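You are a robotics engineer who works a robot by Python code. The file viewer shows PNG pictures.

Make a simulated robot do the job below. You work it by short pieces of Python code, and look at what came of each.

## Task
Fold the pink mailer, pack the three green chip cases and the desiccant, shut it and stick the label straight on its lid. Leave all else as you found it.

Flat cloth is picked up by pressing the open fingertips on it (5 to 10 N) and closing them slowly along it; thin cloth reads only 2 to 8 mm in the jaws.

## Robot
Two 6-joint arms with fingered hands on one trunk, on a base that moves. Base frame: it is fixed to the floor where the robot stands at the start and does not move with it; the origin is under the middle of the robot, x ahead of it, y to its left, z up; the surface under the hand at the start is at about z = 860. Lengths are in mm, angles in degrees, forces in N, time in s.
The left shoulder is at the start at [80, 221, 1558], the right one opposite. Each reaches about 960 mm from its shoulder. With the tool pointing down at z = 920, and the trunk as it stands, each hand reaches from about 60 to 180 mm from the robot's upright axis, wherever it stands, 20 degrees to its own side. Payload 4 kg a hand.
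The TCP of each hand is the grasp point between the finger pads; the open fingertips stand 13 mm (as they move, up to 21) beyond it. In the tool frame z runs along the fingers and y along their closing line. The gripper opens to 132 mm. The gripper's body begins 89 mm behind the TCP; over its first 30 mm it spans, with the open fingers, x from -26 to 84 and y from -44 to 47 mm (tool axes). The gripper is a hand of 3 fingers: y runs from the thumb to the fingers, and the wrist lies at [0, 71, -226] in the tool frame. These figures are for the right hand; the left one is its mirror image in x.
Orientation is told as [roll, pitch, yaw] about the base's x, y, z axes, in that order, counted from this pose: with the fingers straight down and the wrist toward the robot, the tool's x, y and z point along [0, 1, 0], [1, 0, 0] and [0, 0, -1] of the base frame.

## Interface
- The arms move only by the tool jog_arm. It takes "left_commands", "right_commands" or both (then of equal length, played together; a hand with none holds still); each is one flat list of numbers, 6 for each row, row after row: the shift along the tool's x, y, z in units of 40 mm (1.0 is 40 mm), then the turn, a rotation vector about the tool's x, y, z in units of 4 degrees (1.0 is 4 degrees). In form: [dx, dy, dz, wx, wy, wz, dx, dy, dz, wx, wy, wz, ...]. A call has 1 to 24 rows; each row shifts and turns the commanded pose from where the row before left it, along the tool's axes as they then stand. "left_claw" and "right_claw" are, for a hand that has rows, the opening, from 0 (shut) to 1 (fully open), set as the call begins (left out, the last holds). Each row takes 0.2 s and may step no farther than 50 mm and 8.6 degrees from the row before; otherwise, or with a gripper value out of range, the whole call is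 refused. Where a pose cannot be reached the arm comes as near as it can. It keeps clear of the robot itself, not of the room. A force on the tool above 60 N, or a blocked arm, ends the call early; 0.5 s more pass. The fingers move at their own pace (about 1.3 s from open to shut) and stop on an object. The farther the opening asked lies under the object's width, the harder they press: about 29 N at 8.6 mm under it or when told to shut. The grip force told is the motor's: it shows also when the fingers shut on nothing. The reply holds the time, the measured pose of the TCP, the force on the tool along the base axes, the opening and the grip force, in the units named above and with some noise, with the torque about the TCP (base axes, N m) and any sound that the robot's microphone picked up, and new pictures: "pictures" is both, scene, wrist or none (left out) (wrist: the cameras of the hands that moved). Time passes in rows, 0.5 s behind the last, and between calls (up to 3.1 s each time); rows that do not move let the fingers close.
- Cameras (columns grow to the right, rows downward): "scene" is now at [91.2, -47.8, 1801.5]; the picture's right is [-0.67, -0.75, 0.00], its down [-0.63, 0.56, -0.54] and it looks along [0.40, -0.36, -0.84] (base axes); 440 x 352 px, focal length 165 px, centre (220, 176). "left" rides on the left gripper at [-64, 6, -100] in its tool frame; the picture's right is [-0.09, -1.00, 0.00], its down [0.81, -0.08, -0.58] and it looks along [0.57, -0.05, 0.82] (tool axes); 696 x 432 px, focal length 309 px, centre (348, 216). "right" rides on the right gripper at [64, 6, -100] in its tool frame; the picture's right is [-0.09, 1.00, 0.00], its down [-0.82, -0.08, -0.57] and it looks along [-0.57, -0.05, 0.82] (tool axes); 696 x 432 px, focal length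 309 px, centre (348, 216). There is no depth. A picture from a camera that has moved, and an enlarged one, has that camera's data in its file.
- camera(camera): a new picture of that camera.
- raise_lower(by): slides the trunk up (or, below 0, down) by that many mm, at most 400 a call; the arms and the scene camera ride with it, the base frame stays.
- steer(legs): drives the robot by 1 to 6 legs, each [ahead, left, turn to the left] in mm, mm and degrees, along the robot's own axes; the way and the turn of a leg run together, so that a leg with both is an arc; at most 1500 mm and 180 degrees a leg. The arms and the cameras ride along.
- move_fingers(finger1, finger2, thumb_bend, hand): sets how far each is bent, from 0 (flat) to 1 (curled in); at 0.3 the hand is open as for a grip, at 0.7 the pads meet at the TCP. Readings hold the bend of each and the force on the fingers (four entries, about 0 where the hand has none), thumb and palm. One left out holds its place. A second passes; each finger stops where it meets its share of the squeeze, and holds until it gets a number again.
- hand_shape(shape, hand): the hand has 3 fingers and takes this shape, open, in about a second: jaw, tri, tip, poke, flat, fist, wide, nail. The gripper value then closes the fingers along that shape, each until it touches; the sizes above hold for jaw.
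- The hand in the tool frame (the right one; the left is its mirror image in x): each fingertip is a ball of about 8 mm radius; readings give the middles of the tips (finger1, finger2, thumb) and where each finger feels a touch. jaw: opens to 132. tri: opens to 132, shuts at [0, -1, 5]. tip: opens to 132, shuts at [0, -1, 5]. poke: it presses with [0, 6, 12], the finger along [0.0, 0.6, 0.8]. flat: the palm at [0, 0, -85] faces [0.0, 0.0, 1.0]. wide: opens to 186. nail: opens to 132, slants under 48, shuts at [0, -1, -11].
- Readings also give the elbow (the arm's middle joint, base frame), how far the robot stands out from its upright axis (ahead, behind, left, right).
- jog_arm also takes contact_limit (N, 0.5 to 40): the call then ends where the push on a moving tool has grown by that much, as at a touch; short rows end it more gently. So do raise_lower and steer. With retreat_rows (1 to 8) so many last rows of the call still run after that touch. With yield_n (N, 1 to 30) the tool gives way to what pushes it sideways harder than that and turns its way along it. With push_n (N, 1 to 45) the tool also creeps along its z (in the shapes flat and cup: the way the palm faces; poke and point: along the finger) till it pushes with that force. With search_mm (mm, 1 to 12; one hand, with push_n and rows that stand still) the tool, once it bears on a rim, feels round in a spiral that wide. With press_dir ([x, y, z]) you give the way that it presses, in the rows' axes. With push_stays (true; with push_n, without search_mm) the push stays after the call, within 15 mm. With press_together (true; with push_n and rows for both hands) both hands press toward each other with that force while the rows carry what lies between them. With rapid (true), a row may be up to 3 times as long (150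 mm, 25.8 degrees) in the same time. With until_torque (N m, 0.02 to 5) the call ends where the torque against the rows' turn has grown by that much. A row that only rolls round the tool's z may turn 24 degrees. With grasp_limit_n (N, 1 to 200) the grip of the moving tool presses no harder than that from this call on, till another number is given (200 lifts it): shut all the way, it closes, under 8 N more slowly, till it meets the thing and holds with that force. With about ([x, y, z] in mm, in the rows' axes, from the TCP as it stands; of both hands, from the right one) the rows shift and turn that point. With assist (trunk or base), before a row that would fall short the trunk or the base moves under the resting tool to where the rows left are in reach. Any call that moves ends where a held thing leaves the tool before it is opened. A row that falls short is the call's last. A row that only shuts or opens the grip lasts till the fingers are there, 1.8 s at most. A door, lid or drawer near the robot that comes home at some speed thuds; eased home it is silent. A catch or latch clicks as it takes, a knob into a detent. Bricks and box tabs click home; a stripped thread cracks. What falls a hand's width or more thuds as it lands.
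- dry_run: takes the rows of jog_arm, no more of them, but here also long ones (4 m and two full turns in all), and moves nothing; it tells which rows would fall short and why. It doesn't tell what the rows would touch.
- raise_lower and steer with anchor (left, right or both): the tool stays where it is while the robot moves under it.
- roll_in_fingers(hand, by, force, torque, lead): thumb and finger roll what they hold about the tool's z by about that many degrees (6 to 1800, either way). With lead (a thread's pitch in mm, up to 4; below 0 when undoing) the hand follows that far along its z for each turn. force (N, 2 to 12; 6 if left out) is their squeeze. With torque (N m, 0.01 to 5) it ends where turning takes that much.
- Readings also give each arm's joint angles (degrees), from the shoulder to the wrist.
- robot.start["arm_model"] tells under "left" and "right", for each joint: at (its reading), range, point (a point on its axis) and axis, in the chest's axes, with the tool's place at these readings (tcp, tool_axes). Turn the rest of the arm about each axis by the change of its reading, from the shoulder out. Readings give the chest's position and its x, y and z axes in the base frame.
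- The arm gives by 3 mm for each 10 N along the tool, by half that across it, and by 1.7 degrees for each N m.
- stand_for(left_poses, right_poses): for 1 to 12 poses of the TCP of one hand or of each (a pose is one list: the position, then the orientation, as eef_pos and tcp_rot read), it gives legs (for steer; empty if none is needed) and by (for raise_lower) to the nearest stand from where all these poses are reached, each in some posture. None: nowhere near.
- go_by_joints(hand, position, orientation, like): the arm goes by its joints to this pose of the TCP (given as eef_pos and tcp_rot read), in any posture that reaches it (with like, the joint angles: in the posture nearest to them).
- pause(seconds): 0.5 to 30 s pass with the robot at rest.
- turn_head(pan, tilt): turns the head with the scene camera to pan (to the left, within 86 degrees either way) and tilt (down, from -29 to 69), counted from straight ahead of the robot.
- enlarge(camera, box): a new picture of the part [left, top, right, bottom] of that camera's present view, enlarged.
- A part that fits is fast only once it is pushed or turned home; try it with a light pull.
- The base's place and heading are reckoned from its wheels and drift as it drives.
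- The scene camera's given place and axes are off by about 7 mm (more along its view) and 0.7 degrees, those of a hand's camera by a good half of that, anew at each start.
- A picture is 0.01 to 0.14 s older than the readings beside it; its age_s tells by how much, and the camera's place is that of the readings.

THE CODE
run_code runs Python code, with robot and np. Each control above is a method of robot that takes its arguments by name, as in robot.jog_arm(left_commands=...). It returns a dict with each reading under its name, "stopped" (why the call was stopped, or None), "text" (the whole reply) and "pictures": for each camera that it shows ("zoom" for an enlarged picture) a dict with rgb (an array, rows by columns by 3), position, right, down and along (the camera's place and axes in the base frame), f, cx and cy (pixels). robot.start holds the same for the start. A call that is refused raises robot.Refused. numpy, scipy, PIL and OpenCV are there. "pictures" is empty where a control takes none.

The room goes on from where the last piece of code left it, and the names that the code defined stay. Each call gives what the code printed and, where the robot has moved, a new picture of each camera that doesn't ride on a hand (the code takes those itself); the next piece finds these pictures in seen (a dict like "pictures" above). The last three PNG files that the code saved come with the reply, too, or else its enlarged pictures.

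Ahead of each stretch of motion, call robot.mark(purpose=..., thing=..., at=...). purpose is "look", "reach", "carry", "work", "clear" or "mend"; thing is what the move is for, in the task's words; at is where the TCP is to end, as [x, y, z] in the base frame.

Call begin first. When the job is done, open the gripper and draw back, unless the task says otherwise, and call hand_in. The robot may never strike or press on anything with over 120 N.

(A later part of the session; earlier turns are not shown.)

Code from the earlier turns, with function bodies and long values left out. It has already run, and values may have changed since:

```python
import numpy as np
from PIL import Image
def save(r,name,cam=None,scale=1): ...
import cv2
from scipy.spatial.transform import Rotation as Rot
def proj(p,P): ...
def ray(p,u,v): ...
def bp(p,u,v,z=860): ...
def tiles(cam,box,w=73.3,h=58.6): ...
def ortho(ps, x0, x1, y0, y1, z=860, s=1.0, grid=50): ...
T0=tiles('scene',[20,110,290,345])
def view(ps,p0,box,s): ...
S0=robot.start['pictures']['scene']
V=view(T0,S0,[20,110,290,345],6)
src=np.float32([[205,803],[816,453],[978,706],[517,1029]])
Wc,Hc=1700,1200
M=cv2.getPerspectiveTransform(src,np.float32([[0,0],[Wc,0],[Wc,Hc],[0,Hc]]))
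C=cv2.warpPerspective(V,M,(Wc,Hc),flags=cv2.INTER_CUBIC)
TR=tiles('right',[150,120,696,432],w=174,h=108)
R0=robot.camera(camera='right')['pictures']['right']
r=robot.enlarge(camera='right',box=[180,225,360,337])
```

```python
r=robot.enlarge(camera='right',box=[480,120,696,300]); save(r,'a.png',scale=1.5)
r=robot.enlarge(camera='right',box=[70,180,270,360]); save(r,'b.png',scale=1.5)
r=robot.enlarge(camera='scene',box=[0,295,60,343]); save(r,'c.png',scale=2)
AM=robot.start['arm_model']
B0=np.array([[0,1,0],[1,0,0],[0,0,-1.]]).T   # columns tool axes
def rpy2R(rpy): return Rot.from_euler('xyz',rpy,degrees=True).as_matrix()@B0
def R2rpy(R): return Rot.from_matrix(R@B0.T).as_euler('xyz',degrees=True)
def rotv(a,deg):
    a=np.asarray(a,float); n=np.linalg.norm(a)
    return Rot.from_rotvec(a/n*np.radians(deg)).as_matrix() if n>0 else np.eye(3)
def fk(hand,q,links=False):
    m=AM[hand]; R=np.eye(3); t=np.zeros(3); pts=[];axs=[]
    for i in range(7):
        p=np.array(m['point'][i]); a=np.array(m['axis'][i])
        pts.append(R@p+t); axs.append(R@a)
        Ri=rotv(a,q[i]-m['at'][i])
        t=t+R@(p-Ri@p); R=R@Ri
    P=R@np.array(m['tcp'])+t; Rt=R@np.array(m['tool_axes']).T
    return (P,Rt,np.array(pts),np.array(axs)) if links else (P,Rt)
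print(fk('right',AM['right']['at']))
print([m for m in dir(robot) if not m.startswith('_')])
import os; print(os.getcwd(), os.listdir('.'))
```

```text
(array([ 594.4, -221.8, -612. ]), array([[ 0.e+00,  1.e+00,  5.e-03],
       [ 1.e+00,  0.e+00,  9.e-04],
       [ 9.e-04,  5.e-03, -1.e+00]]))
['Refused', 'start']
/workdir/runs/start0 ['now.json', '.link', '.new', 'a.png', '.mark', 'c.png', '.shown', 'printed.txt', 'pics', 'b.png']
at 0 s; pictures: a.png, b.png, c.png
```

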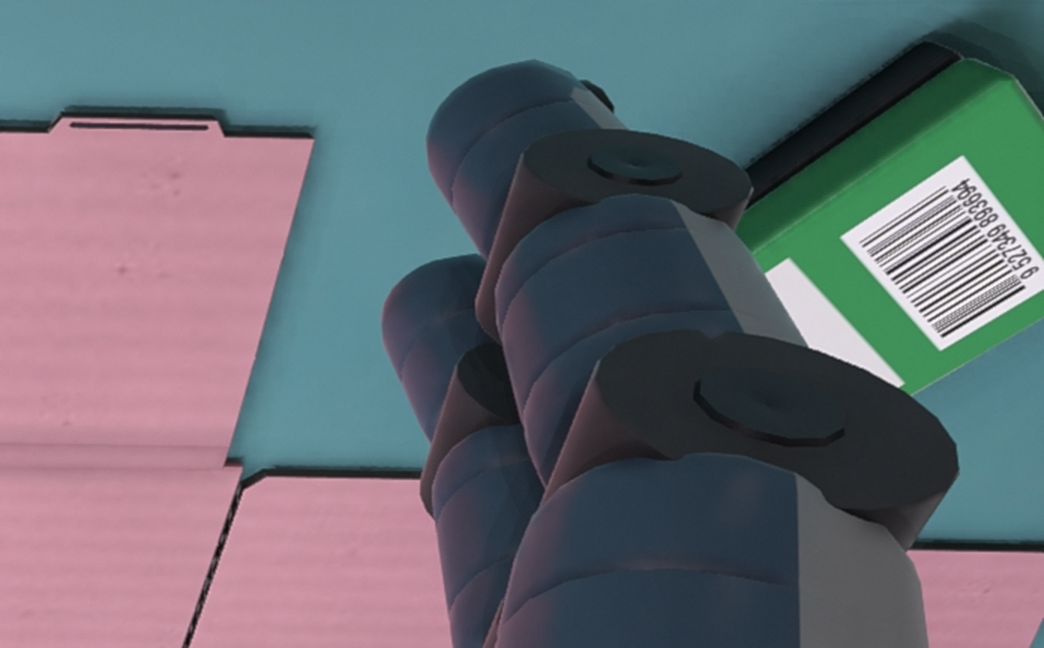

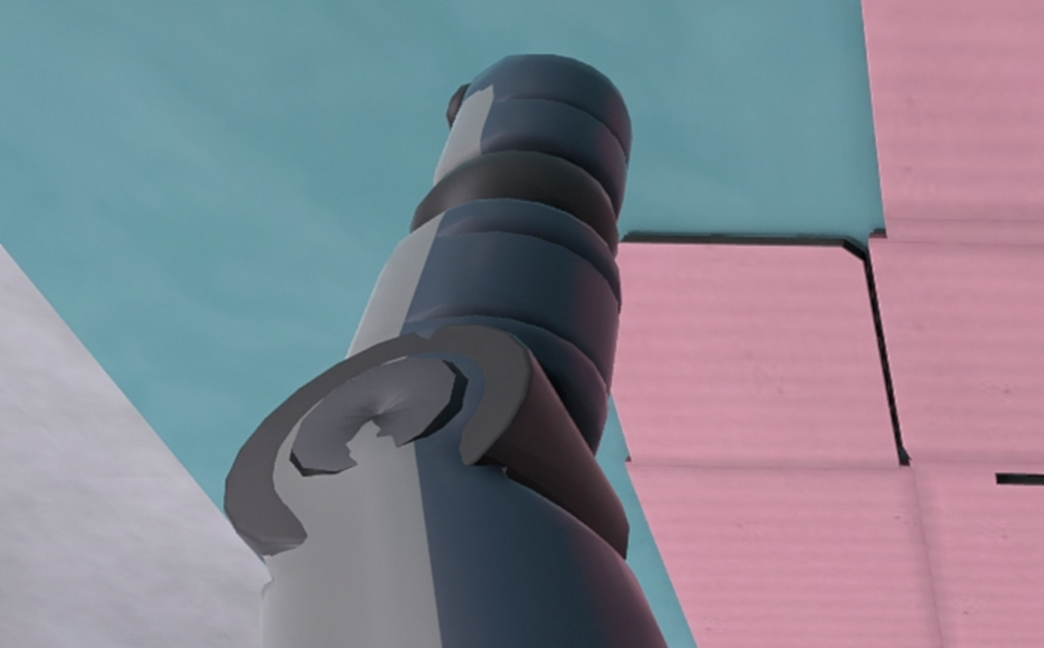

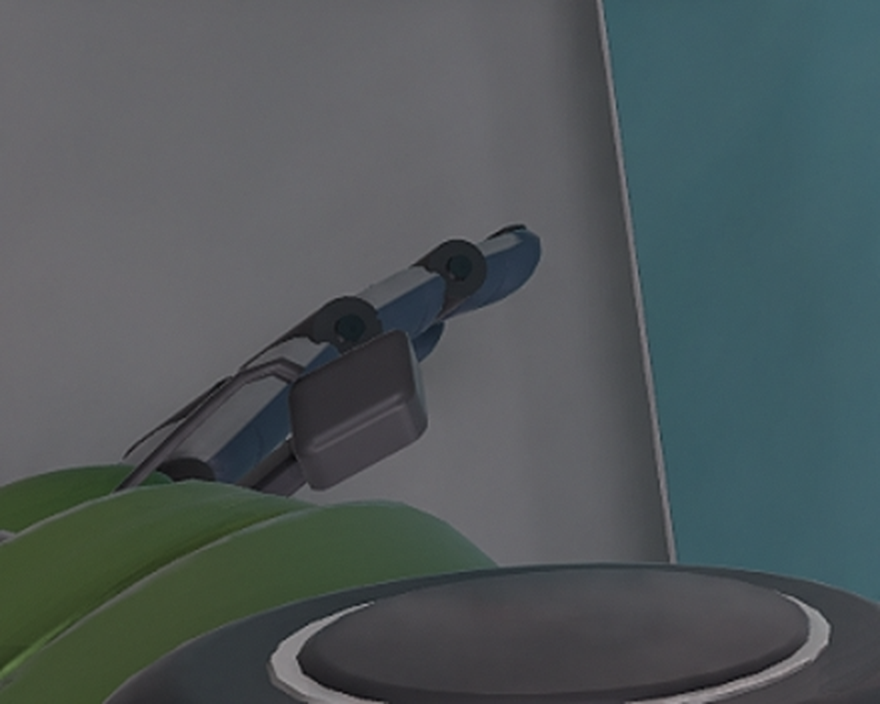

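```python
def ik(hand,P,R,q0,it=60):
    # P,R in chest frame
    q=np.array(q0,float); rg=np.array(AM[hand]['range']); idx=[0,1,3,4,5,6]
    for k in range(it):
        p,Rt,pts,axs=fk(hand,q,True)
        e=np.r_[(P-p)/200,Rot.from_matrix(R@Rt.T).as_rotvec()]
        if np.linalg.norm(e)<1e-4: break
        J=np.array([np.r_[np.cross(axs[i]/np.linalg.norm(axs[i]),p-pts[i])/200,axs[i]/np.linalg.norm(axs[i])] for i in idx]).T
        dq=np.linalg.solve(J.T@J+1e-4*np.eye(6),J.T@e)
        m=np.abs(dq).max()
        if m>0.4: dq*=0.4/m
        q[idx]+=np.degrees(dq)
    return q,np.linalg.norm(e)
def margin(hand,q):
    rg=np.array(AM[hand]['range']); idx=[0,1,3,4,5,6]
    return min(min(q[i]-rg[i,0],rg[i,1]-q[i]) for i in idx)
def scoop(az,lean,roll=0):
    d=np.array([np.cos(np.radians(az)),np.sin(np.radians(az)),0]); w=np.array([0,0,1.]); l=np.radians(lean)
    z=np.sin(l)*d-np.cos(l)*w; y=np.cos(l)*d+np.sin(l)*w
    return np.stack([np.cross(y,z),y,z],1)@rotv([0,0,1],roll)
poses=[((-150,-40,10),0,20),((-150,-40,10),0,45),((-40,-40,60),0,10),((-95,-170,40),90,30),((-20,-100,40),90,20),((115,-195,5),90,10),((115,-195,5),90,45),((115,-110,5),90,50),((0,-280,5),90,20),((0,-280,5),90,50),((0,-120,170),90,30),((0,-113,30),90,0),((0,-113,30),-90,0),((0,0,20),90,0),((0,0,20),0,0),((100,-160,160),90,60),((100,0,280),0,40),((0,-60,5),60,30)]
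for dist in (480,540,600):
  for zc in (1558,1480,1400,1330):
    out=[]
    for p,az,le in poses:
        P=np.array([dist-7+p[0],p[1],860+p[2]-zc]); 
        q,e=ik('right',P,scoop(az,le),[10,40,0,40,0,-90,0])
        out.append(int(margin('right',q)) if e<1e-2 else -99)
    print(dist,zc,out)
f=lambda u,v,z: bp(S0,u/6+20,v/6+110,z).round()
print('wall',f(1432,278,0),f(1600,165,0),'foot',f(1382,646,0),'left foot',f(718,1168,40),f(330,1300,40))
print('table',f(1207,97,860),f(1512,368,860),f(1325,557,860),f(250,1350,860),f(70,686,860),f(155,1335,860))
```

```text
480 1558 [15, 41, -2, 27, 21, 37, 30, 27, 36, 37, 5, 15, 32, 13, 5, 19, -6, 26]
480 1480 [3, 28, -14, 14, 8, 23, 30, 32, 23, 23, -7, 4, 22, 1, -9, 7, -17, 13]
480 1400 [-10, 15, -26, 0, -3, 11, 16, 18, 11, 9, -20, -5, 12, -9, -22, -4, -29, 0]
480 1330 [-22, 2, -37, -11, -14, 2, 5, 7, 0, -1, -31, -13, 3, -17, -31, -13, -37, -11]
540 1558 [14, 40, 0, 27, 24, -99, -99, -99, 38, 38, 7, 20, 34, 22, -99, 25, -2, 29]
540 1480 [1, 27, -12, 14, 11, 30, 32, 31, 25, 27, -4, 8, 23, 7, -3, 12, -13, 15]
540 1400 [-11, 14, -24, 1, 0, 17, 23, 24, 12, 13, -15, -1, 14, -3, -18, 1, -23, 2]
540 1330 [-23, 1, -34, -10, -10, 7, 11, 13, 2, 2, -25, -8, 5, -11, -28, -7, -31, -8]
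600 1558 [14, 39, 5, 28, 29, -99, -99, -99, 41, -99, 12, 28, 38, -99, -99, -99, 3, 35]
600 1480 [1, 26, -8, 15, 15, -99, -99, -99, 29, 34, 0, 14, 26, 16, -99, 21, -7, 19]
600 1400 [-11, 13, -20, 2, 3, 27, 22, 22, 16, 18, -10, 3, 16, 3, -9, 9, -16, 6]
600 1330 [-22, 1, -30, -8, -6, 15, 21, 22, 6, 7, -19, -3, 8, -5, -21, 0, -23, -4]
wall [  843. -1455.     0.] [  805. -2060.     0.] foot [ 320. -712.    0.] left foot [425. 556.  40.] [ 639. 1006.   40.]
table [ 912. -797.  860.] [ 334. -750.  860.] [ 313. -421.  860.] [393. 565. 860.] [1012.  564.  860.] [446. 612. 860.]
at 0 s; pictures: none, as the robot has not moved
```

```python
from scipy.spatial.transform import Slerp
from scipy.interpolate import PchipInterpolator, CubicSpline
np.set_printoptions(precision=1,suppress=True,linewidth=200)
last=robot.start
cmd={}
def meas(h,r=None):
    r=r or last; return np.array(r[h+'_eef_pos'],float),rpy2R(r[h+'_tcp_rot'])
def sync(*hs):
    for h in (hs or ('left','right')): cmd[h]=meas(h)
sync()
def upd(r):
    global last
    if 'left_eef_pos' in r: last=r
    return r
def tips(h,r=None):
    r=r or last; P,R=meas(h,r); return P+np.array(r[h+'_fingertips'])@R.T
def dense(start,wps,smooth=True,n=400):
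    Ps=np.array([start[0]]+[np.array(w[0],float) for w in wps]); Rs=[start[1]]+[w[1] for w in wps]
    seg=[max(np.linalg.norm(Ps[i+1]-Ps[i]),4.0*np.degrees(Rot.from_matrix(Rs[i].T@Rs[i+1]).magnitude()),1e-3) for i in range(len(wps))]
    s=np.r_[0,np.cumsum(seg)]; t=np.linspace(0,s[-1],n)
    P=PchipInterpolator(s,Ps)(t) if (smooth and len(wps)>1) else np.stack([np.interp(t,s,Ps[:,k]) for k in range(3)],1)
    R=Slerp(s,Rot.from_matrix(np.array(Rs)))(t)
    return P,R
def cost(D,step,astep):
    P,R=D
    c=np.maximum(np.linalg.norm(np.diff(P,axis=0),axis=1)/step,np.degrees((R[:-1].inv()*R[1:]).magnitude())/astep)
    return np.r_[0,np.cumsum(c+1e-9)]
def sample(D,c,N,ease):
    P,R=D; k=np.arange(1,N+1)
    wts=np.ones(N)
    if ease and N>=4: wts[0]=.55; wts[-1]=.4; wts[-2]=.8
    f=np.cumsum(wts)/wts.sum()
    ti=np.clip(np.interp(f*c[-1],c,np.arange(len(c))),0,len(c)-1)
    Ps=np.stack([np.interp(ti,np.arange(len(c)),P[:,j]) for j in range(3)],1)
    Rs=Slerp(np.arange(len(c)),R)(ti).as_matrix()
    return list(zip(Ps,Rs))
def plan(left=None,right=None,step=42,astep=8,smooth=True,ease=True):
    D={h:dense(cmd[h],w,smooth) for h,w in (('left',left),('right',right)) if w is not None}
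    C={h:cost(D[h],step,astep) for h in D}
    m=max(C[h][-1] for h in D); N=max(1,int(np.ceil(m-1e-3)))
    if ease and N>=3: N=int(np.ceil(m+1.25))
    return {h:sample(D[h],C[h],N,ease) for h in D}
def torows(start,poses):
    out=[];P,R=start
    for p,r in poses:
        out+=list(R.T@(p-P)/40)+list(np.degrees(Rot.from_matrix(R.T@r).as_rotvec())/4); P,R=p,r
    return [float(x) for x in out]
def chest(): return np.array(last['chest position'],float),np.array(last['chest axes'],float).T
def check(pl,verbose=True):
    c,A=chest(); res={}
    for h in pl:
        q=np.array(last[h+'_joint angles'],float); ms=[]
        for p,r in pl[h]:
            q,e=ik(h,A.T@(p-c),A.T@r,q); ms.append(int(margin(h,q)) if e<1e-2 else -99)
        res[h]=(ms,q)
        if verbose: print(h,len(ms),'margins',ms,'end q',q)
    return res
def show(r=None,hs=('left','right')):
    r=r or last
    print('t',r['time'],'stopped',r.get('stopped'),{k:v for k,v in r.items() if 'sound' in k or 'heard' in k})
    for h in hs:
        P,R=meas(h,r)
        print(h,P,'err',P-cmd[h][0],'aerr %.1f'%np.degrees(Rot.from_matrix(R.T@cmd[h][1]).magnitude()),'F',r[h+'_force'],'w',r[h+'_grip_width'],'gf',r[h+'_finger_force'],'ff',r[h+'_finger forces'],{k:v for k,v in r.items() if k.startswith(h) and 'touch' in k})
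def run(pl,quiet=False,**kw):
    N=len(next(iter(pl.values()))); nc=int(np.ceil(N/24)); n=int(np.ceil(N/nc)); 
    for i in range(0,N,n):
        a={h+'_commands':torows(cmd[h],pl[h][i:i+n]) for h in pl}
        r=upd(robot.jog_arm(**a,**kw))
        if r['stopped']:
            sync(*pl.keys()); print('STOP',r['stopped']); break
        for h in pl: cmd[h]=pl[h][i:i+n][-1]
    if not quiet: show(r,list(pl))
    return r
def mark(purpose,thing,at): robot.mark(purpose=purpose,thing=thing,at=[float(round(x,1)) for x in at])
pl=plan(left=[((375,480,1000),scoop(40,0)),((380,260,1030),scoop(90,0))],right=[((400,-230,1030),scoop(0,35))])
check(pl)
r=robot.dry_run(**{h+'_commands':torows(cmd[h],pl[h]) for h in pl}); print(r['text'])
for z in (200,300,400): print(z,f(1005,1130,z),f(1030,1050,z),f(1180,900,z),f(1280,905,z),f(1358,990,z),f(1030,1222,z))
```

```text
left 13 margins [0, -7, -13, -19, -23, -26, -27, -26, -23, -18, -11, -5, -2] end q [  20.2   -8.3    0.   117.    42.7 -117.1   87.1]
right 13 margins [-2, -6, -8, -9, -9, -9, -8, -7, -5, -3, 0, 1, 3] end q [   2.   -19.6    0.   126.4   -0.2 -111.9   -2.1]
left hand would fall short: row 2, 3, 4, 5, 6, 7, 8, 9, 10, 11, 12, 13 (row 2: joint 5 at its end (1 is at the shoulder); short by 30.0 mm and 7.0 degrees; no clear posture reaches the last pose from here; it does with the base 71.0 mm ahead and 71.0 to the left; it does with the tool turned by [15.0, 0.0, 0.0] degrees about the base axes; with assist the robot looks for a place from which the rows are in reach)
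right hand would fall short: row 1, 2, 3, 4, 5, 6, 7, 8, 9, 10, 11, 12, 13 (row 1: joint 5 at its end (1 is at the shoulder); short by 10.0 mm and 1.0 degrees; another posture of the arm reaches the last pose; with assist the robot looks for a place from which the rows are in reach)
left fingertips at the last pose, as now bent (base frame): [[390.0, 332.0, 1026.0], [366.0, 332.0, 1026.0], [378.0, 183.0, 1027.0]]
right fingertips at the last pose, as now bent (base frame): [[461.0, -217.0, 1070.0], [461.0, -241.0, 1070.0], [339.0, -229.0, 986.0]]
200 [182. 205. 200.] [231. 129. 200.] [ 233. -141.  200.] [ 132. -245.  200.] [ -16. -252.  200.] [ 86. 236. 200.]
300 [176. 189. 300.] [222. 118. 300.] [ 224. -135.  300.] [ 129. -232.  300.] [  -9. -239.  300.] [ 86. 218. 300.]
400 [171. 173. 400.] [213. 107. 400.] [ 215. -130.  400.] [ 127. -220.  400.] [  -3. -226.  400.] [ 86. 200. 400.]
at 0 s; pictures: scene
```

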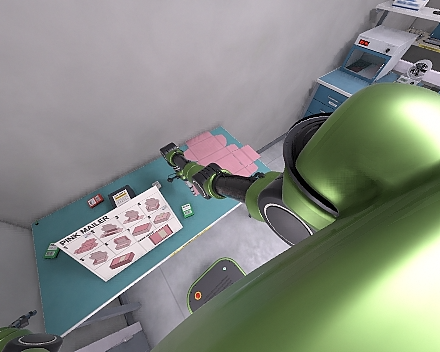

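```python
def ori(az,fwd=0,left=0):
    return rotv([1,0,0],left)@rotv([0,1,0],-fwd)@scoop(az,0)
print(ori(0,30)[:,2],ori(0,0,30)[:,2])
pl=plan(left=[((400,520,975),ori(20,25)),((385,400,1000),ori(55,28)),((390,260,1010),ori(90,25))],right=[((570,-224,975),scoop(0,18)),((410,-230,1020),scoop(0,38))])
check(pl)
r=robot.dry_run(**{h+'_commands':torows(cmd[h],pl[h]) for h in pl}); print(r['text'])
```

```text
[ 0.5  0.  -0.9] [ 0.   0.5 -0.9]
left 15 margins [2, 0, -2, -2, -3, -6, -8, -8, -7, -5, -2, 2, 8, 14, 18] end q [ 27.2 -21.5   0.  121.   46.5 -96.9  60.6]
right 15 margins [-1, -3, -4, -4, -4, -3, -3, -2, -1, 0, 1, 3, 5, 7, 8] end q [   2.   -20.2    0.   124.5   -0.1 -106.3   -2.1]
left hand would fall short: row 2, 3, 4, 5, 6, 7, 8, 9, 10, 11, 12, 13, 14, 15 (row 2: joint 5 at its end (1 is at the shoulder); short by 5.0 mm and 1.0 degrees; another posture of the arm reaches the last pose; with assist the robot looks for a place from which the rows are in reach)
right hand would fall short: row 1, 2, 3, 4, 5, 6, 7, 8, 9, 10, 11, 12, 13, 14, 15 (row 1: joint 5 at its end (1 is at the shoulder); short by 5.0 mm and 2.0 degrees; another posture of the arm reaches the last pose; with assist the robot looks for a place from which the rows are in reach)
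left fingertips at the last pose, as now bent (base frame): [[401.0, 332.0, 1012.0], [379.0, 332.0, 1002.0], [389.0, 183.0, 1008.0]]
right fingertips at the last pose, as now bent (base frame): [[469.0, -217.0, 1064.0], [469.0, -241.0, 1064.0], [351.0, -229.0, 973.0]]
at 0 s; pictures: scene
```

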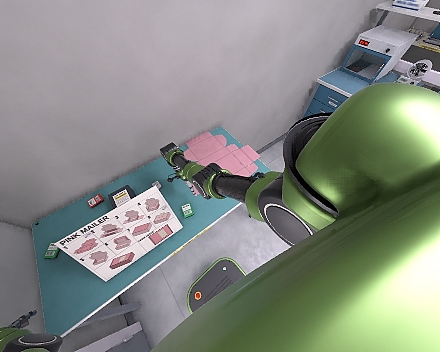

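```python
pl=plan(left=[((415,560,955),ori(10,24)),((385,420,980),ori(50,32)),((390,260,1005),ori(90,27))],right=[((580,-224,955),scoop(0,26)),((410,-230,1015),scoop(0,40))])
check(pl)
r=robot.dry_run(**{h+'_commands':torows(cmd[h],pl[h]) for h in pl}); print(r['text'])
```

```text
left 15 margins [4, 3, 4, 4, 1, -1, -3, -3, -2, -1, 1, 5, 10, 16, 20] end q [ 28.  -22.6   0.  120.3  47.2 -95.   57.5]
right 15 margins [0, 0, 0, 1, 3, 5, 7, 7, 7, 8, 8, 9, 10, 11, 12] end q [   2.1  -21.6    0.   124.2    0.  -102.6   -2.1]
left hand would fall short: row 6, 7, 8, 10 (row 6: joint 5 at its end (1 is at the shoulder); short by 10.0 mm and 3.0 degrees; another posture of the arm reaches the last pose; with assist the robot looks for a place from which the rows are in reach)
right hand would fall short: row 2, 3, 4, 5, 7, 8, 9, 10, 11, 12, 13, 14, 15 (row 2: joint 5 at its end (1 is at the shoulder); short by 3.0 mm and 4.0 degrees; another posture of the arm reaches the last pose; with assist the robot looks for a place from which the rows are in reach)
left fingertips at the last pose, as now bent (base frame): [[401.0, 332.0, 1008.0], [379.0, 332.0, 997.0], [389.0, 183.0, 1003.0]]
right fingertips at the last pose, as now bent (base frame): [[468.0, -217.0, 1061.0], [468.0, -241.0, 1061.0], [353.0, -229.0, 966.0]]
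at 0 s; pictures: scene
```

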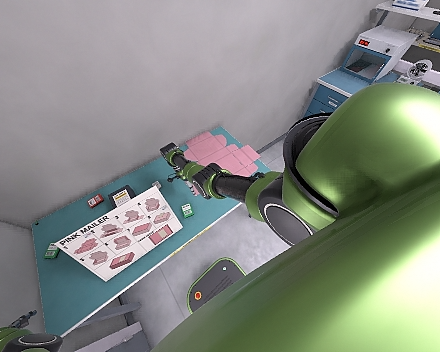

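```python
def dry(pl,full=False):
    N=len(next(iter(pl.values())))
    idx=list(range(N)) if N<=24 else [int(round(i)) for i in np.linspace(0,N-1,24)]
    r=robot.dry_run(**{h+'_commands':torows(cmd[h],[pl[h][i] for i in idx]) for h in pl})
    print('\n'.join(l for l in r['text'].split('\n') if full or 'fingertips' not in l))
for w in ([((410,-230,1015),scoop(0,40))],[((410,-230,980),scoop(0,40))],[((450,-230,980),scoop(0,40))],[((600,-222,942),scoop(0,30))],[((560,-222,935),scoop(0,25)),((410,-230,990),scoop(0,40))]):
    p={'right':[(np.array(a,float),b) for a,b in w]}; check(p); dry(p)
pl=plan(left=[((415,560,948),ori(10,26)),((385,420,960),ori(50,36)),((390,260,1000),ori(90,27))],right=[((560,-224,940),scoop(0,24)),((410,-230,1000),scoop(0,40))])
check(pl); dry(pl)
```

```text
right 1 margins [12] end q [   2.1  -21.6    0.   124.2    0.  -102.6   -2.1]
right hand would fall short: row 1 (row 1: joint 5 at its end (1 is at the shoulder); short by 205.0 mm and 40.0 degrees; another posture of the arm reaches the last pose; with assist the robot looks for a place from which the rows are in reach)
right 1 margins [18] end q [  2.1 -21.9   0.  118.6   0.  -96.6  -2.1]
right hand would fall short: row 1 (row 1: joint 5 at its end (1 is at the shoulder); short by 195.0 mm and 40.0 degrees; another posture of the arm reaches the last pose; with assist the robot looks for a place from which the rows are in reach)
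right 1 margins [16] end q [  1.8 -15.7   0.  113.9   0.  -98.2  -1.8]
right hand would fall short: row 1 (row 1: joint 5 at its end (1 is at the shoulder); short by 156.0 mm and 40.0 degrees; another posture of the arm reaches the last pose; with assist the robot looks for a place from which the rows are in reach)
right 1 margins [13] end q [   0.1   13.7    0.    77.6   -0.  -101.3   -0.1]
right hand would fall short: row 1 (row 1: joint 5 at its end (1 is at the shoulder); short by 2.0 mm and 30.0 degrees; another posture of the arm reaches the last pose; with assist the robot looks for a place from which the rows are in reach)
right 2 margins [8, 16] end q [  2.1 -21.9   0.  120.2   0.  -98.3  -2.1]
right hand would fall short: row 1, 2 (row 1: joint 5 at its end (1 is at the shoulder); short by 41.0 mm and 25.0 degrees; another posture of the arm reaches the last pose; with assist the robot looks for a place from which the rows are in reach)
left 15 margins [5, 4, 6, 8, 5, 2, 1, 1, 3, 3, 5, 8, 13, 17, 20] end q [ 28.  -22.6   0.  119.5  47.1 -94.4  56.9]
right 15 margins [0, -1, 0, 0, 2, 5, 7, 8, 9, 10, 11, 12, 13, 14, 14] end q [   2.1  -21.8    0.   121.8    0.  -100.    -2.1]
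right hand would fall short: row 2, 3, 4, 5, 6, 7, 8, 9, 10, 11, 12, 13, 14, 15 (row 2: joint 5 at its end (1 is at the shoulder); short by 5.0 mm and 4.0 degrees; another posture of the arm reaches the last pose; with assist the robot looks for a place from which the rows are in reach)
at 0 s; pictures: scene
```

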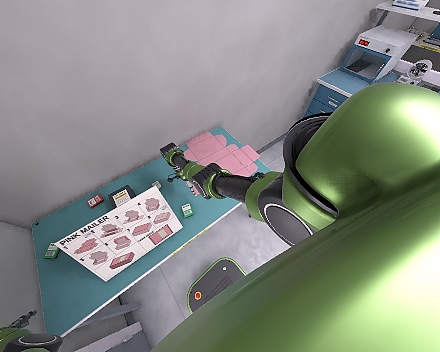

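```python
LW=[((415,560,948),ori(10,26)),((385,420,960),ori(50,36)),((390,260,1000),ori(90,27))]
for w in ([((600,-224,933),scoop(0,14)),((550,-226,945),scoop(0,30)),((410,-230,1000),scoop(0,40))],[((605,-224,935),ori(-12,14)),((550,-226,950),ori(-12,32)),((410,-230,1000),scoop(0,40))]):
    pl=plan(left=LW,right=w); check(pl); dry(pl)
```

```text
left 15 margins [5, 4, 6, 8, 5, 2, 1, 1, 3, 3, 5, 8, 13, 17, 20] end q [ 28.  -22.6   0.  119.5  47.1 -94.4  56.9]
right 15 margins [0, 1, 2, 4, 5, 7, 9, 10, 11, 11, 12, 12, 13, 14, 14] end q [   2.1  -21.8    0.   121.8    0.  -100.    -2.1]
every row is in reach
left 15 margins [5, 4, 6, 8, 5, 2, 1, 1, 3, 3, 5, 8, 13, 17, 20] end q [ 28.  -22.6   0.  119.5  47.1 -94.4  56.9]
right 15 margins [1, 1, 2, 4, 5, 7, 9, 11, 12, 12, 12, 12, 13, 14, 14] end q [   2.1  -21.8    0.   121.8    0.  -100.    -2.1]
every row is in reach
at 0 s; pictures: scene
```

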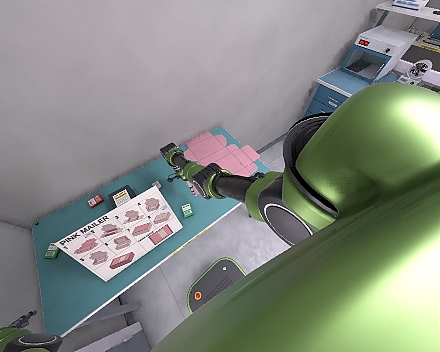

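```python
pl=plan(left=LW,right=[((600,-224,933),scoop(0,14)),((550,-226,945),scoop(0,30)),((410,-230,1000),scoop(0,40))])
mark('reach','pink mailer',(410,-230,1000))
r=run(pl)
if not r['stopped']:
    mark('reach','pink mailer',(430,-720,1000))
    r=upd(robot.steer(legs=[[72,-444,-6.4]])); sync(); print(r['text'])
    r=upd(robot.turn_head(pan=0,tilt=58)); sync(); print(r['text'])
```

```text
t 4.3 stopped None {}
left [ 387.4  258.1 1001.5] err [-2.6 -1.9  1.5] aerr 0.2 F [0.8, -0.1, 0.3] w 132.0 gf 0.0 ff [0.0, 0.1, 0.1, 0.0, 0.0, 0.0] {}
right [ 407.7 -228.8 1001.6] err [-2.3  1.2  1.6] aerr 0.3 F [-0.6, 0.4, 0.0] w 131.8 gf 0.1 ff [0.1, 0.0, 0.0, 0.0, 0.0, 0.0] {}
time: 7.3
left_eef_pos: [461.7, -243.5, 1001.6]
left_tcp_rot: [-27.1, 0.0, 83.0]
left_force: [1.6, 0.7, 0.4]
left_torque: [-0.01, 0.0, -0.03]
left_grip_width: 132.0
left_finger_force: 0.0
left_shape: jaw
left_bend: [0.3, 0.3, 0.3]
left_finger forces: [0.0, 0.0, 0.0, 0.0, 0.0, 0.0]
left_fingertips: [[-11.8, 74.4, 4.9], [12.3, 74.5, 5.1], [-0.1, -73.9, 4.1]]
left_joint angles: [28.0, -23.3, 0.0, 120.4, 47.2, -94.4, 56.8]
left_elbow: [48.8, -285.8, 1199.6]
right_eef_pos: [424.0, -730.1, 1004.3]
right_tcp_rot: [0.0, -40.1, -6.8]
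right_force: [0.1, 0.2, 0.7]
right_torque: [-0.03, 0.02, 0.01]
right_grip_width: 131.8
right_finger_force: 0.0
right_shape: jaw
right_bend: [0.3, 0.3, 0.3]
right_finger forces: [0.0, 0.0, 0.1, 0.0, 0.1, 0.0]
right_fingertips: [[12.3, 73.1, 4.8], [-11.7, 74.6, 5.2], [-0.5, -74.6, 3.6]]
right_joint angles: [2.1, -22.3, 0.0, 122.6, 0.1, -100.2, -2.2]
right_elbow: [-6.7, -669.6, 1196.9]
trunk travel left (down, up): [-811.0, 29.0]
robot x, y, heading: [48.9, -456.6, -6.8]
stands out: [479.0, 290.0, 397.0, 292.0]
chest position: [47.9, -452.8, 1558.5]
chest axes: [[0.9928, -0.1197, -0.0004], [0.1197, 0.9928, -0.002], [0.0006, 0.0019, 1.0]]
head pan, tilt: [-41.7, 57.0]
time: 8.8
left_eef_pos: [461.6, -246.3, 1002.7]
left_tcp_rot: [-27.1, -0.1, 83.0]
left_force: [-0.7, 0.0, 0.2]
left_torque: [-0.01, -0.02, -0.01]
left_grip_width: 132.0
left_finger_force: 0.1
left_shape: jaw
left_bend: [0.3, 0.3, 0.3]
left_finger forces: [0.0, 0.0, 0.0, 0.0, 0.1, 0.1]
left_fingertips: [[-11.8, 74.4, 4.9], [12.3, 74.5, 5.1], [-0.1, -73.9, 4.1]]
left_joint angles: [28.0, -23.3, 0.0, 120.4, 47.2, -94.5, 56.8]
left_elbow: [48.8, -285.8, 1199.6]
right_eef_pos: [423.2, -731.9, 1003.1]
right_tcp_rot: [0.2, -40.1, -6.9]
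right_force: [0.8, -0.2, 0.4]
right_torque: [-0.01, 0.0, -0.02]
right_grip_width: 131.8
right_finger_force: 0.2
right_shape: jaw
right_bend: [0.3, 0.3, 0.3]
right_finger forces: [0.0, 0.0, 0.0, 0.0, 0.0, 0.0]
right_fingertips: [[12.3, 73.1, 4.8], [-11.7, 74.6, 5.2], [-0.5, -74.6, 3.6]]
right_joint angles: [2.1, -22.3, 0.0, 122.6, 0.1, -100.2, -2.1]
right_elbow: [-6.7, -669.6, 1196.9]
trunk travel left (down, up): [-811.0, 29.0]
robot x, y, heading: [48.9, -456.8, -6.8]
stands out: [479.0, 290.0, 395.0, 295.0]
chest position: [47.6, -456.4, 1558.6]
chest axes: [[0.9928, -0.1197, -0.0006], [0.1197, 0.9928, 0.0], [0.0006, -0.0001, 1.0]]
head pan, tilt: [0.0, 58.1]
at 9 s; pictures: scene
```

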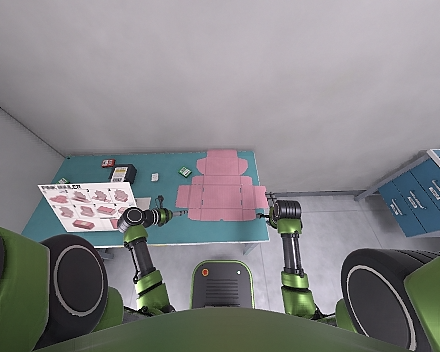

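```python
T1=tiles('scene',[95,140,310,250])
S1=robot.camera(camera='scene')['pictures']['scene']
print({k:v for k,v in S1.items() if k!='rgb'})
Image.fromarray(ortho(T1,280,1020,-880,250,s=1.5)).save('a.png')
L1=robot.camera(camera='left')['pictures']['left']; R1=robot.camera(camera='right')['pictures']['right']
Image.fromarray(np.hstack([L1['rgb'],R1['rgb']])).save('b.png')
Image.fromarray(view(T1,S1,[95,140,310,250],7)).save('c.png')
```

```text
{'position': array([ 150. , -468.4, 1800.3]), 'right': array([-0.1, -1. ,  0. ]), 'down': array([-0.8,  0.1, -0.5]), 'along': array([ 0.5, -0.1, -0.8]), 'f': 165.2, 'cx': 220.0, 'cy': 176.0, 'age_s': 0.052}
at 9 s; pictures: a.png, b.png, c.png
```

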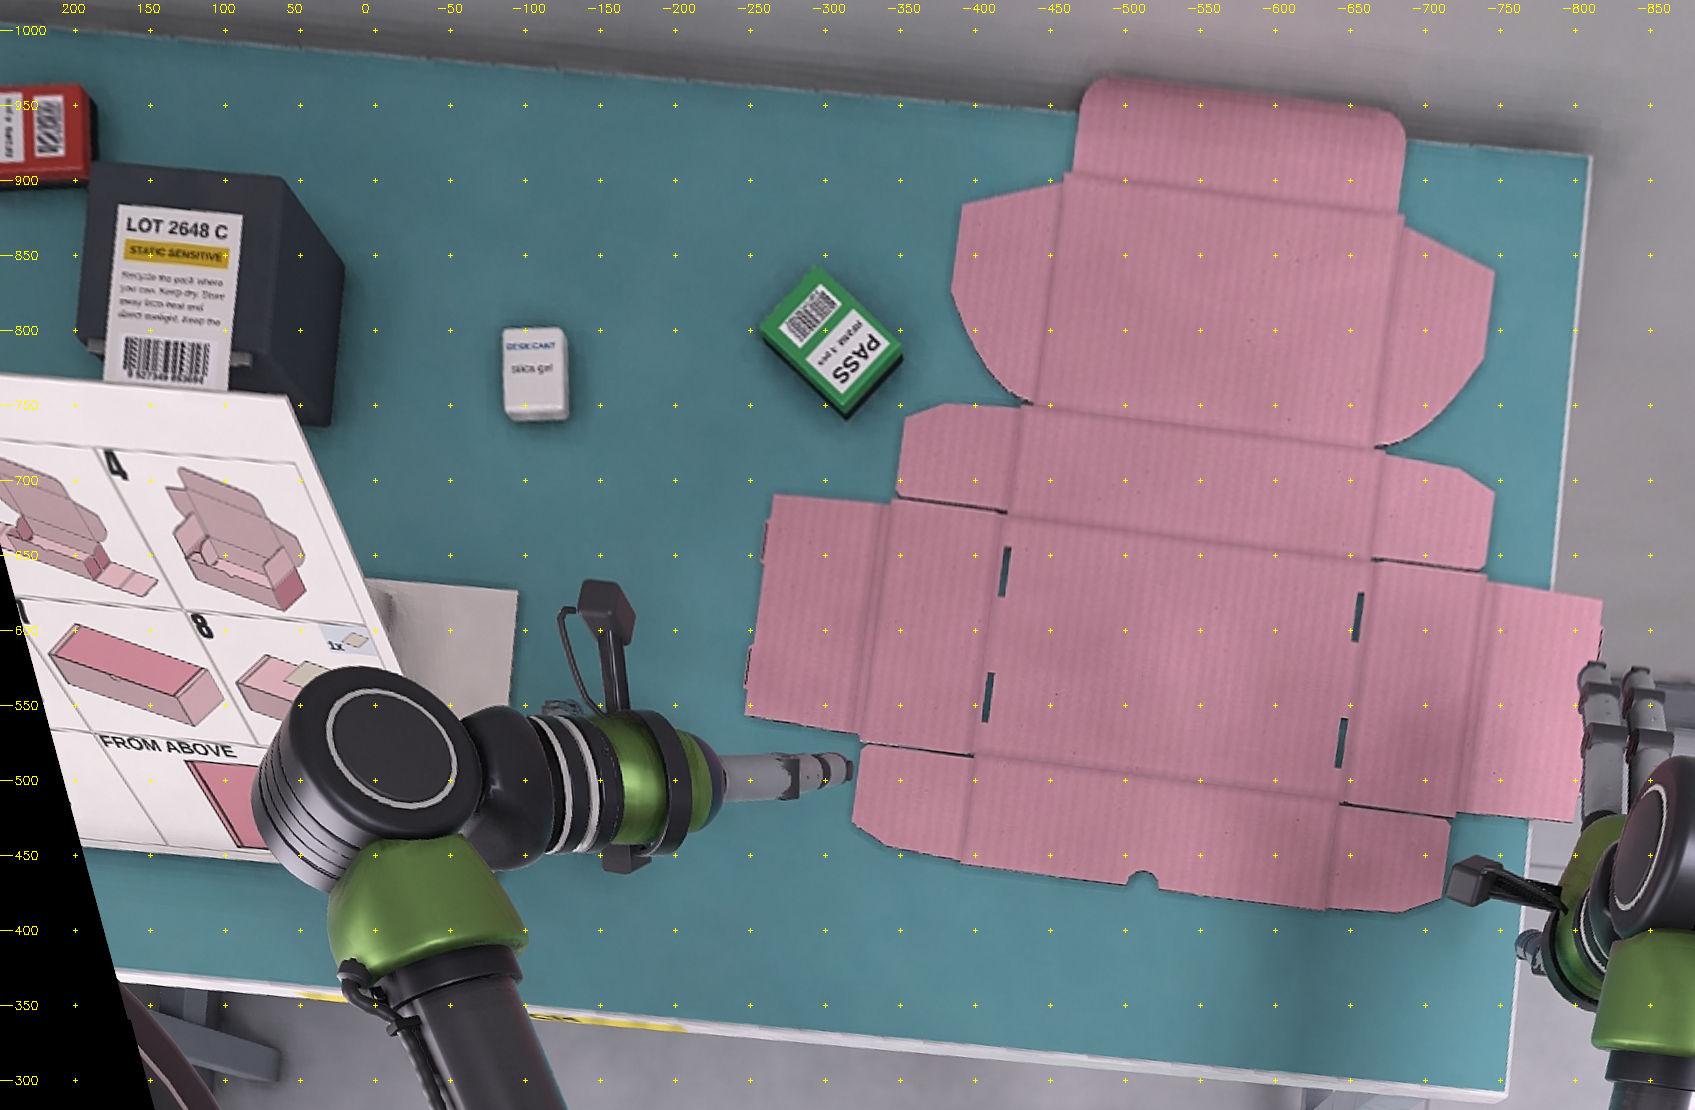

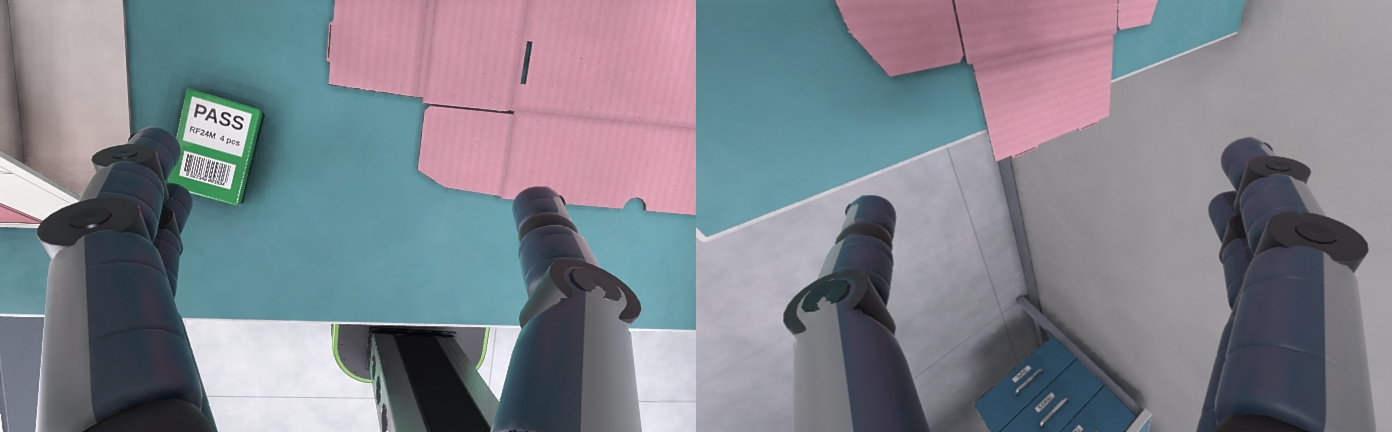

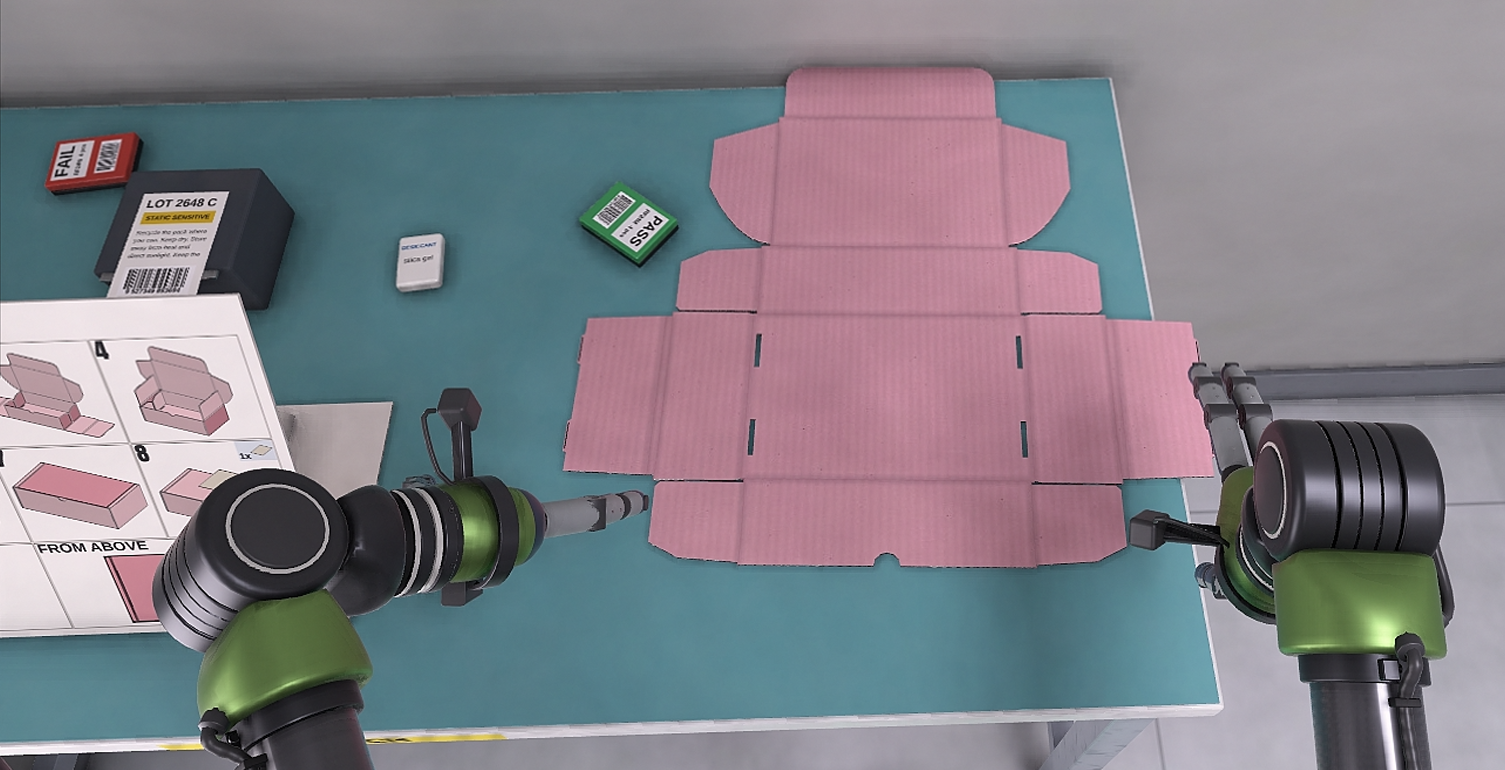

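```python
np.set_printoptions(precision=2,suppress=True,linewidth=200)
def circ(im,p,C,rad=8,col=(255,255,0),sc=1):
    o=np.array(p['position']); d=C-o; D=np.linalg.norm(d); d=d/D
    a=np.cross(d,[0.3,0.2,1]); a/=np.linalg.norm(a); b=np.cross(d,a)
    t=np.linspace(0,2*np.pi,60)[:,None]; rr=rad*np.sqrt(1-(rad/D)**2)
    uv,_=proj(p,C-d*rad*rad/D+rr*(np.cos(t)*a+np.sin(t)*b))
    cv2.polylines(im,[np.round((uv*sc-.5)*16).astype(np.int32)],True,col,1,cv2.LINE_AA,4)
def zoom_at(cam,P,w,p0=None):
    p0=p0 or robot.camera(camera=cam)['pictures'][cam]
    uv,_=proj(p0,P); H,W=p0['rgb'].shape[:2]; h=w*H/W
    l=int(np.clip(uv[0]-w/2,0,W-w)); t=int(np.clip(uv[1]-h/2,0,H-h))
    r=robot.enlarge(camera=cam,box=[l,t,int(l+w),int(t+h)])
    return r['pictures']['zoom']
ims=[]
for h in ('left','right'):
    tp=tips(h); row=[]
    for C in ((tp[0]+tp[1])/2,tp[2]):
        p=zoom_at(h,C,200); im=p['rgb'].copy()
        for c in tp: circ(im,p,c)
        row.append(cv2.resize(im,(696,432)))
    ims.append(np.hstack(row))
Image.fromarray(np.vstack(ims)).save('a.png')
row=[]
for C in (tips('left')[2],tips('right')[0],tips('right')[2]):
    p=zoom_at('scene',C,30); im=cv2.resize(p['rgb'],None,fx=1.3,fy=1.3)
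    for c in np.r_[tips('left'),tips('right')]: circ(im,p,c,sc=1.3)
    row.append(cv2.resize(im,(572,458))); print(p['rgb'].shape,p['f'])
Image.fromarray(np.hstack(row)).save('b.png')
```

```text
(352, 440, 3) 2423.2
(352, 440, 3) 2423.2
(352, 440, 3) 2423.2
at 9 s; pictures: a.png, b.png
```

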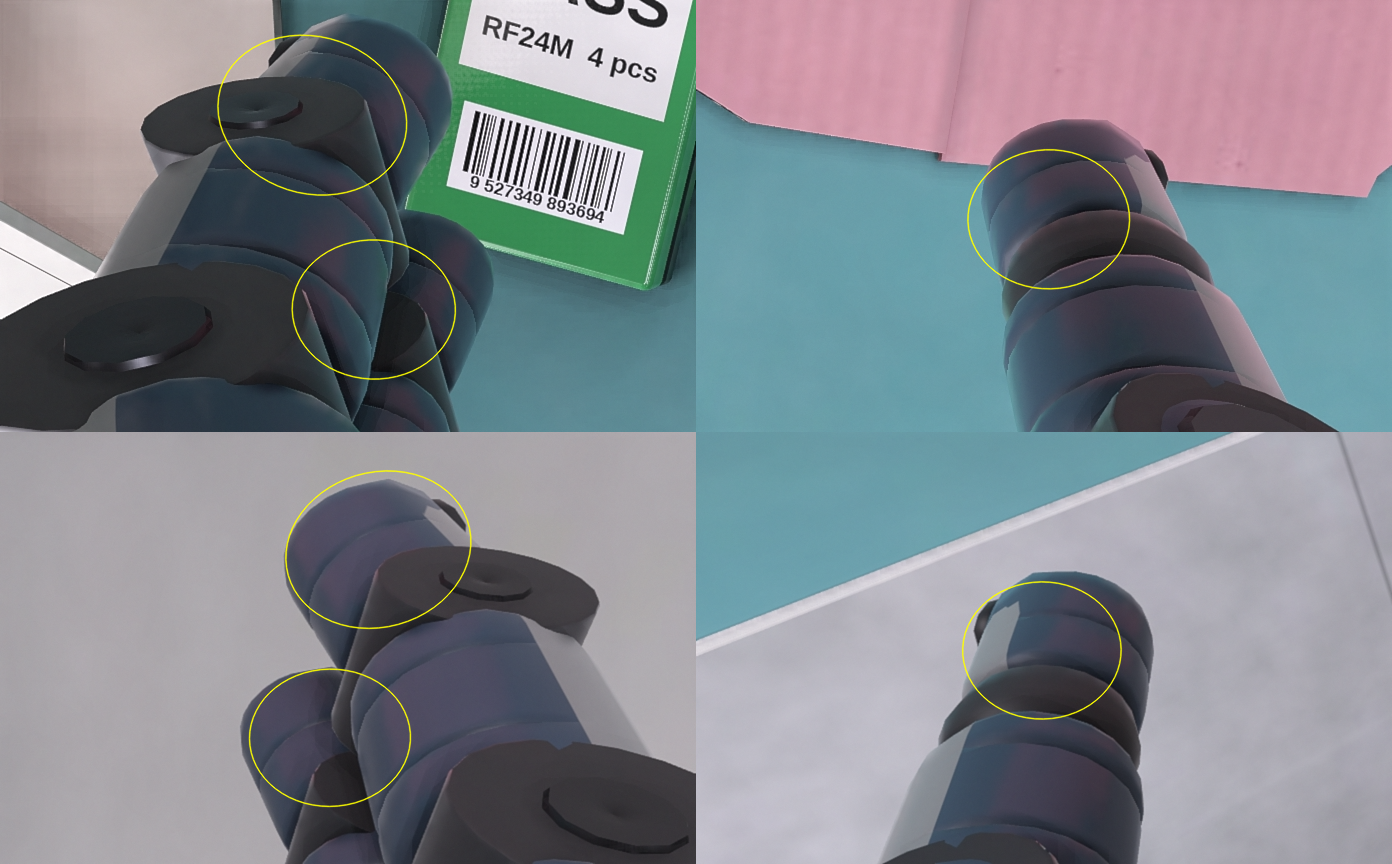

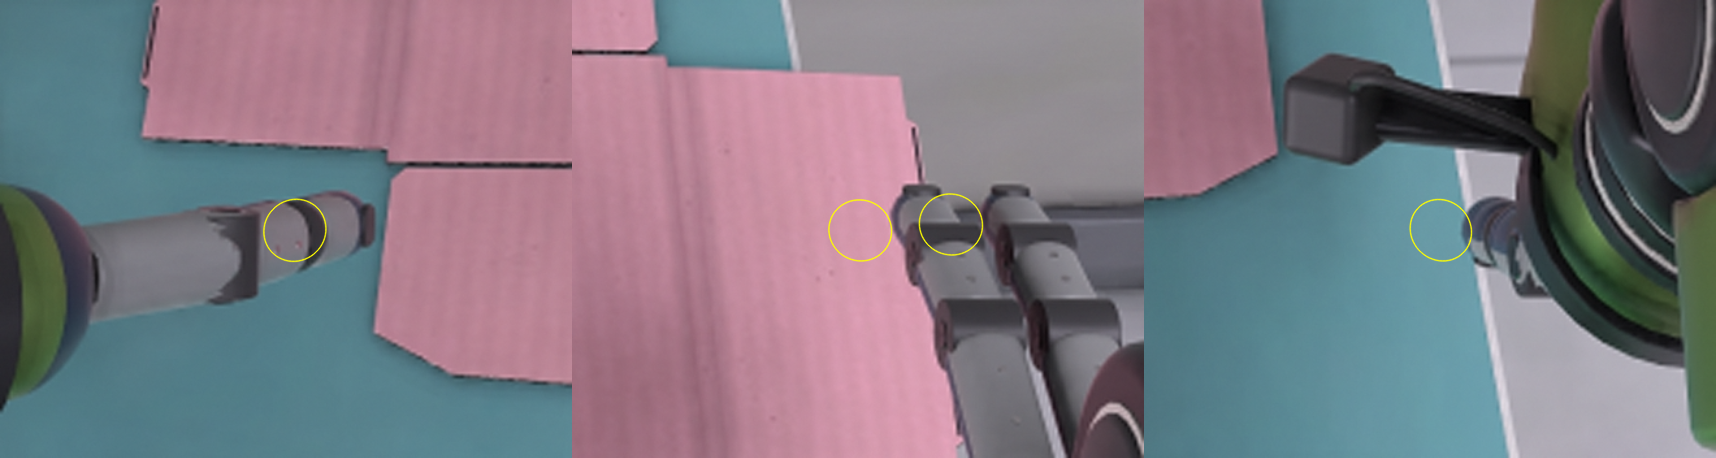

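```python
from scipy.optimize import least_squares
def corr(p,x):
    A=np.stack([p['right'],p['down'],p['along']],1).astype(float)
    U,_,Vt=np.linalg.svd(A); A=U@Vt
    q=dict(p); q['position']=np.array(p['position'])+A@x[3:6]
    A2=A@Rot.from_rotvec(np.radians(x[:3])).as_matrix()
    q['right'],q['down'],q['along']=A2.T; return q
def pinkness(im): im=im.astype(np.float32); return np.clip(((im[...,0]-im[...,1])/(im[...,0]+im[...,1]+20))/0.12,0,1)
FP=[(1005,571),(988,697),(1358,617),(1341,743),(773,493),(745,714),(852,820),(1142,875),(1443,897),(1603,601),(1574,821),(1495,491),(893,497),(862,741),(1487,572),(1452,815),(1066,172),(1405,214),(962,204),(1495,271),(1385,448),(1005,511),(974,755),(1372,560),(1339,803)]
FX=np.array([[1020-v/1.5,250-u/1.5,860] for u,v in FP])
def patch(ps,c,half,z=860,s=3): 
    return ortho(ps,c[0]-half,c[0]+half+1e-6,c[1]-half,c[1]+half+1e-6,z=z,s=s,grid=0)
def match(ref,cref,ps,cg,z=860,half=20,srch=12):
    a=patch(ref,cref,half); b=patch(ps,cg,half+srch,z)
    if (b.sum(2)==0).mean()>0.3: return None,0
    m=cv2.matchTemplate(cv2.GaussianBlur(pinkness(b),(0,0),1.5),cv2.GaussianBlur(pinkness(a),(0,0),1.5),cv2.TM_CCOEFF_NORMED)
    j,i=np.unravel_index(np.argmax(m),m.shape)
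    return np.array([cg[0]+srch-j/3,cg[1]+srch-i/3,z]),m.max()
OBS=[]
for k,c in enumerate(FX):
    OBS.append(('scene',1,S1,k,proj(S1,c)[0]))
for name,cam,ep,ps,p0,off in (('T0','scene',0,T0,S0,(0,11)),('TR','right',0,TR,R0,(3,25)),('L1','left',1,[L1],L1,(0,14)),('R1','right',1,[R1],R1,(0,20))):
    out=[]
    for k,c in enumerate(FX):
        g,sc=match(T1,c,ps,c+np.r_[off,0])
        if g is not None and sc>0.8:
            OBS.append((cam,ep,p0,k,proj(p0,g)[0])); out.append((k,tuple((g-c)[:2].round(1)),round(float(sc),2)))
    print(name,[(k,float(a[0]),float(a[1]),s_) for k,a,s_ in out])
```

```text
T0 [(2, -2.7, 8.7, 0.98), (3, -3.0, 7.7, 0.97), (5, -8.0, -1.0, 0.81), (8, -2.0, 6.3, 0.99), (9, -1.3, 7.7, 1.0), (10, -1.3, 6.0, 0.98), (11, -2.3, 9.7, 1.0), (14, -2.0, 9.0, 1.0), (15, -1.7, 6.7, 1.0), (16, -6.3, 13.3, 1.0), (17, -4.0, 12.3, 1.0), (18, -4.7, 6.0, 0.98), (19, -3.3, 11.7, 1.0), (20, -3.0, 11.0, 1.0), (23, -3.0, 11.0, 0.86), (24, -3.0, 8.7, 0.88)]
TR [(0, 1.7, 21.3, 0.94), (1, 1.7, 19.3, 0.96), (4, -1.0, 19.7, 1.0), (5, 0.0, 17.3, 1.0), (6, -0.7, 17.7, 0.91), (7, 5.7, 19.7, 0.94), (12, -0.3, 21.3, 0.99), (13, 0.7, 18.3, 0.98), (20, 2.3, 29.3, 0.98), (24, 7.0, 26.0, 0.82)]
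L1 [(1, 1.3, 8.0, 0.98), (5, 1.0, 6.0, 1.0), (6, 2.3, 6.7, 1.0), (7, 3.3, 9.0, 1.0), (13, 1.3, 7.0, 0.98), (22, 1.3, 8.0, 0.95)]
R1 [(8, 3.3, 13.7, 0.99), (9, 3.3, 16.3, 1.0), (10, 3.7, 14.7, 0.98), (11, 1.3, 16.0, 1.0), (14, 2.3, 15.7, 0.99), (15, 3.0, 14.0, 1.0)]
at 9 s; pictures: none, as the robot has not moved
```

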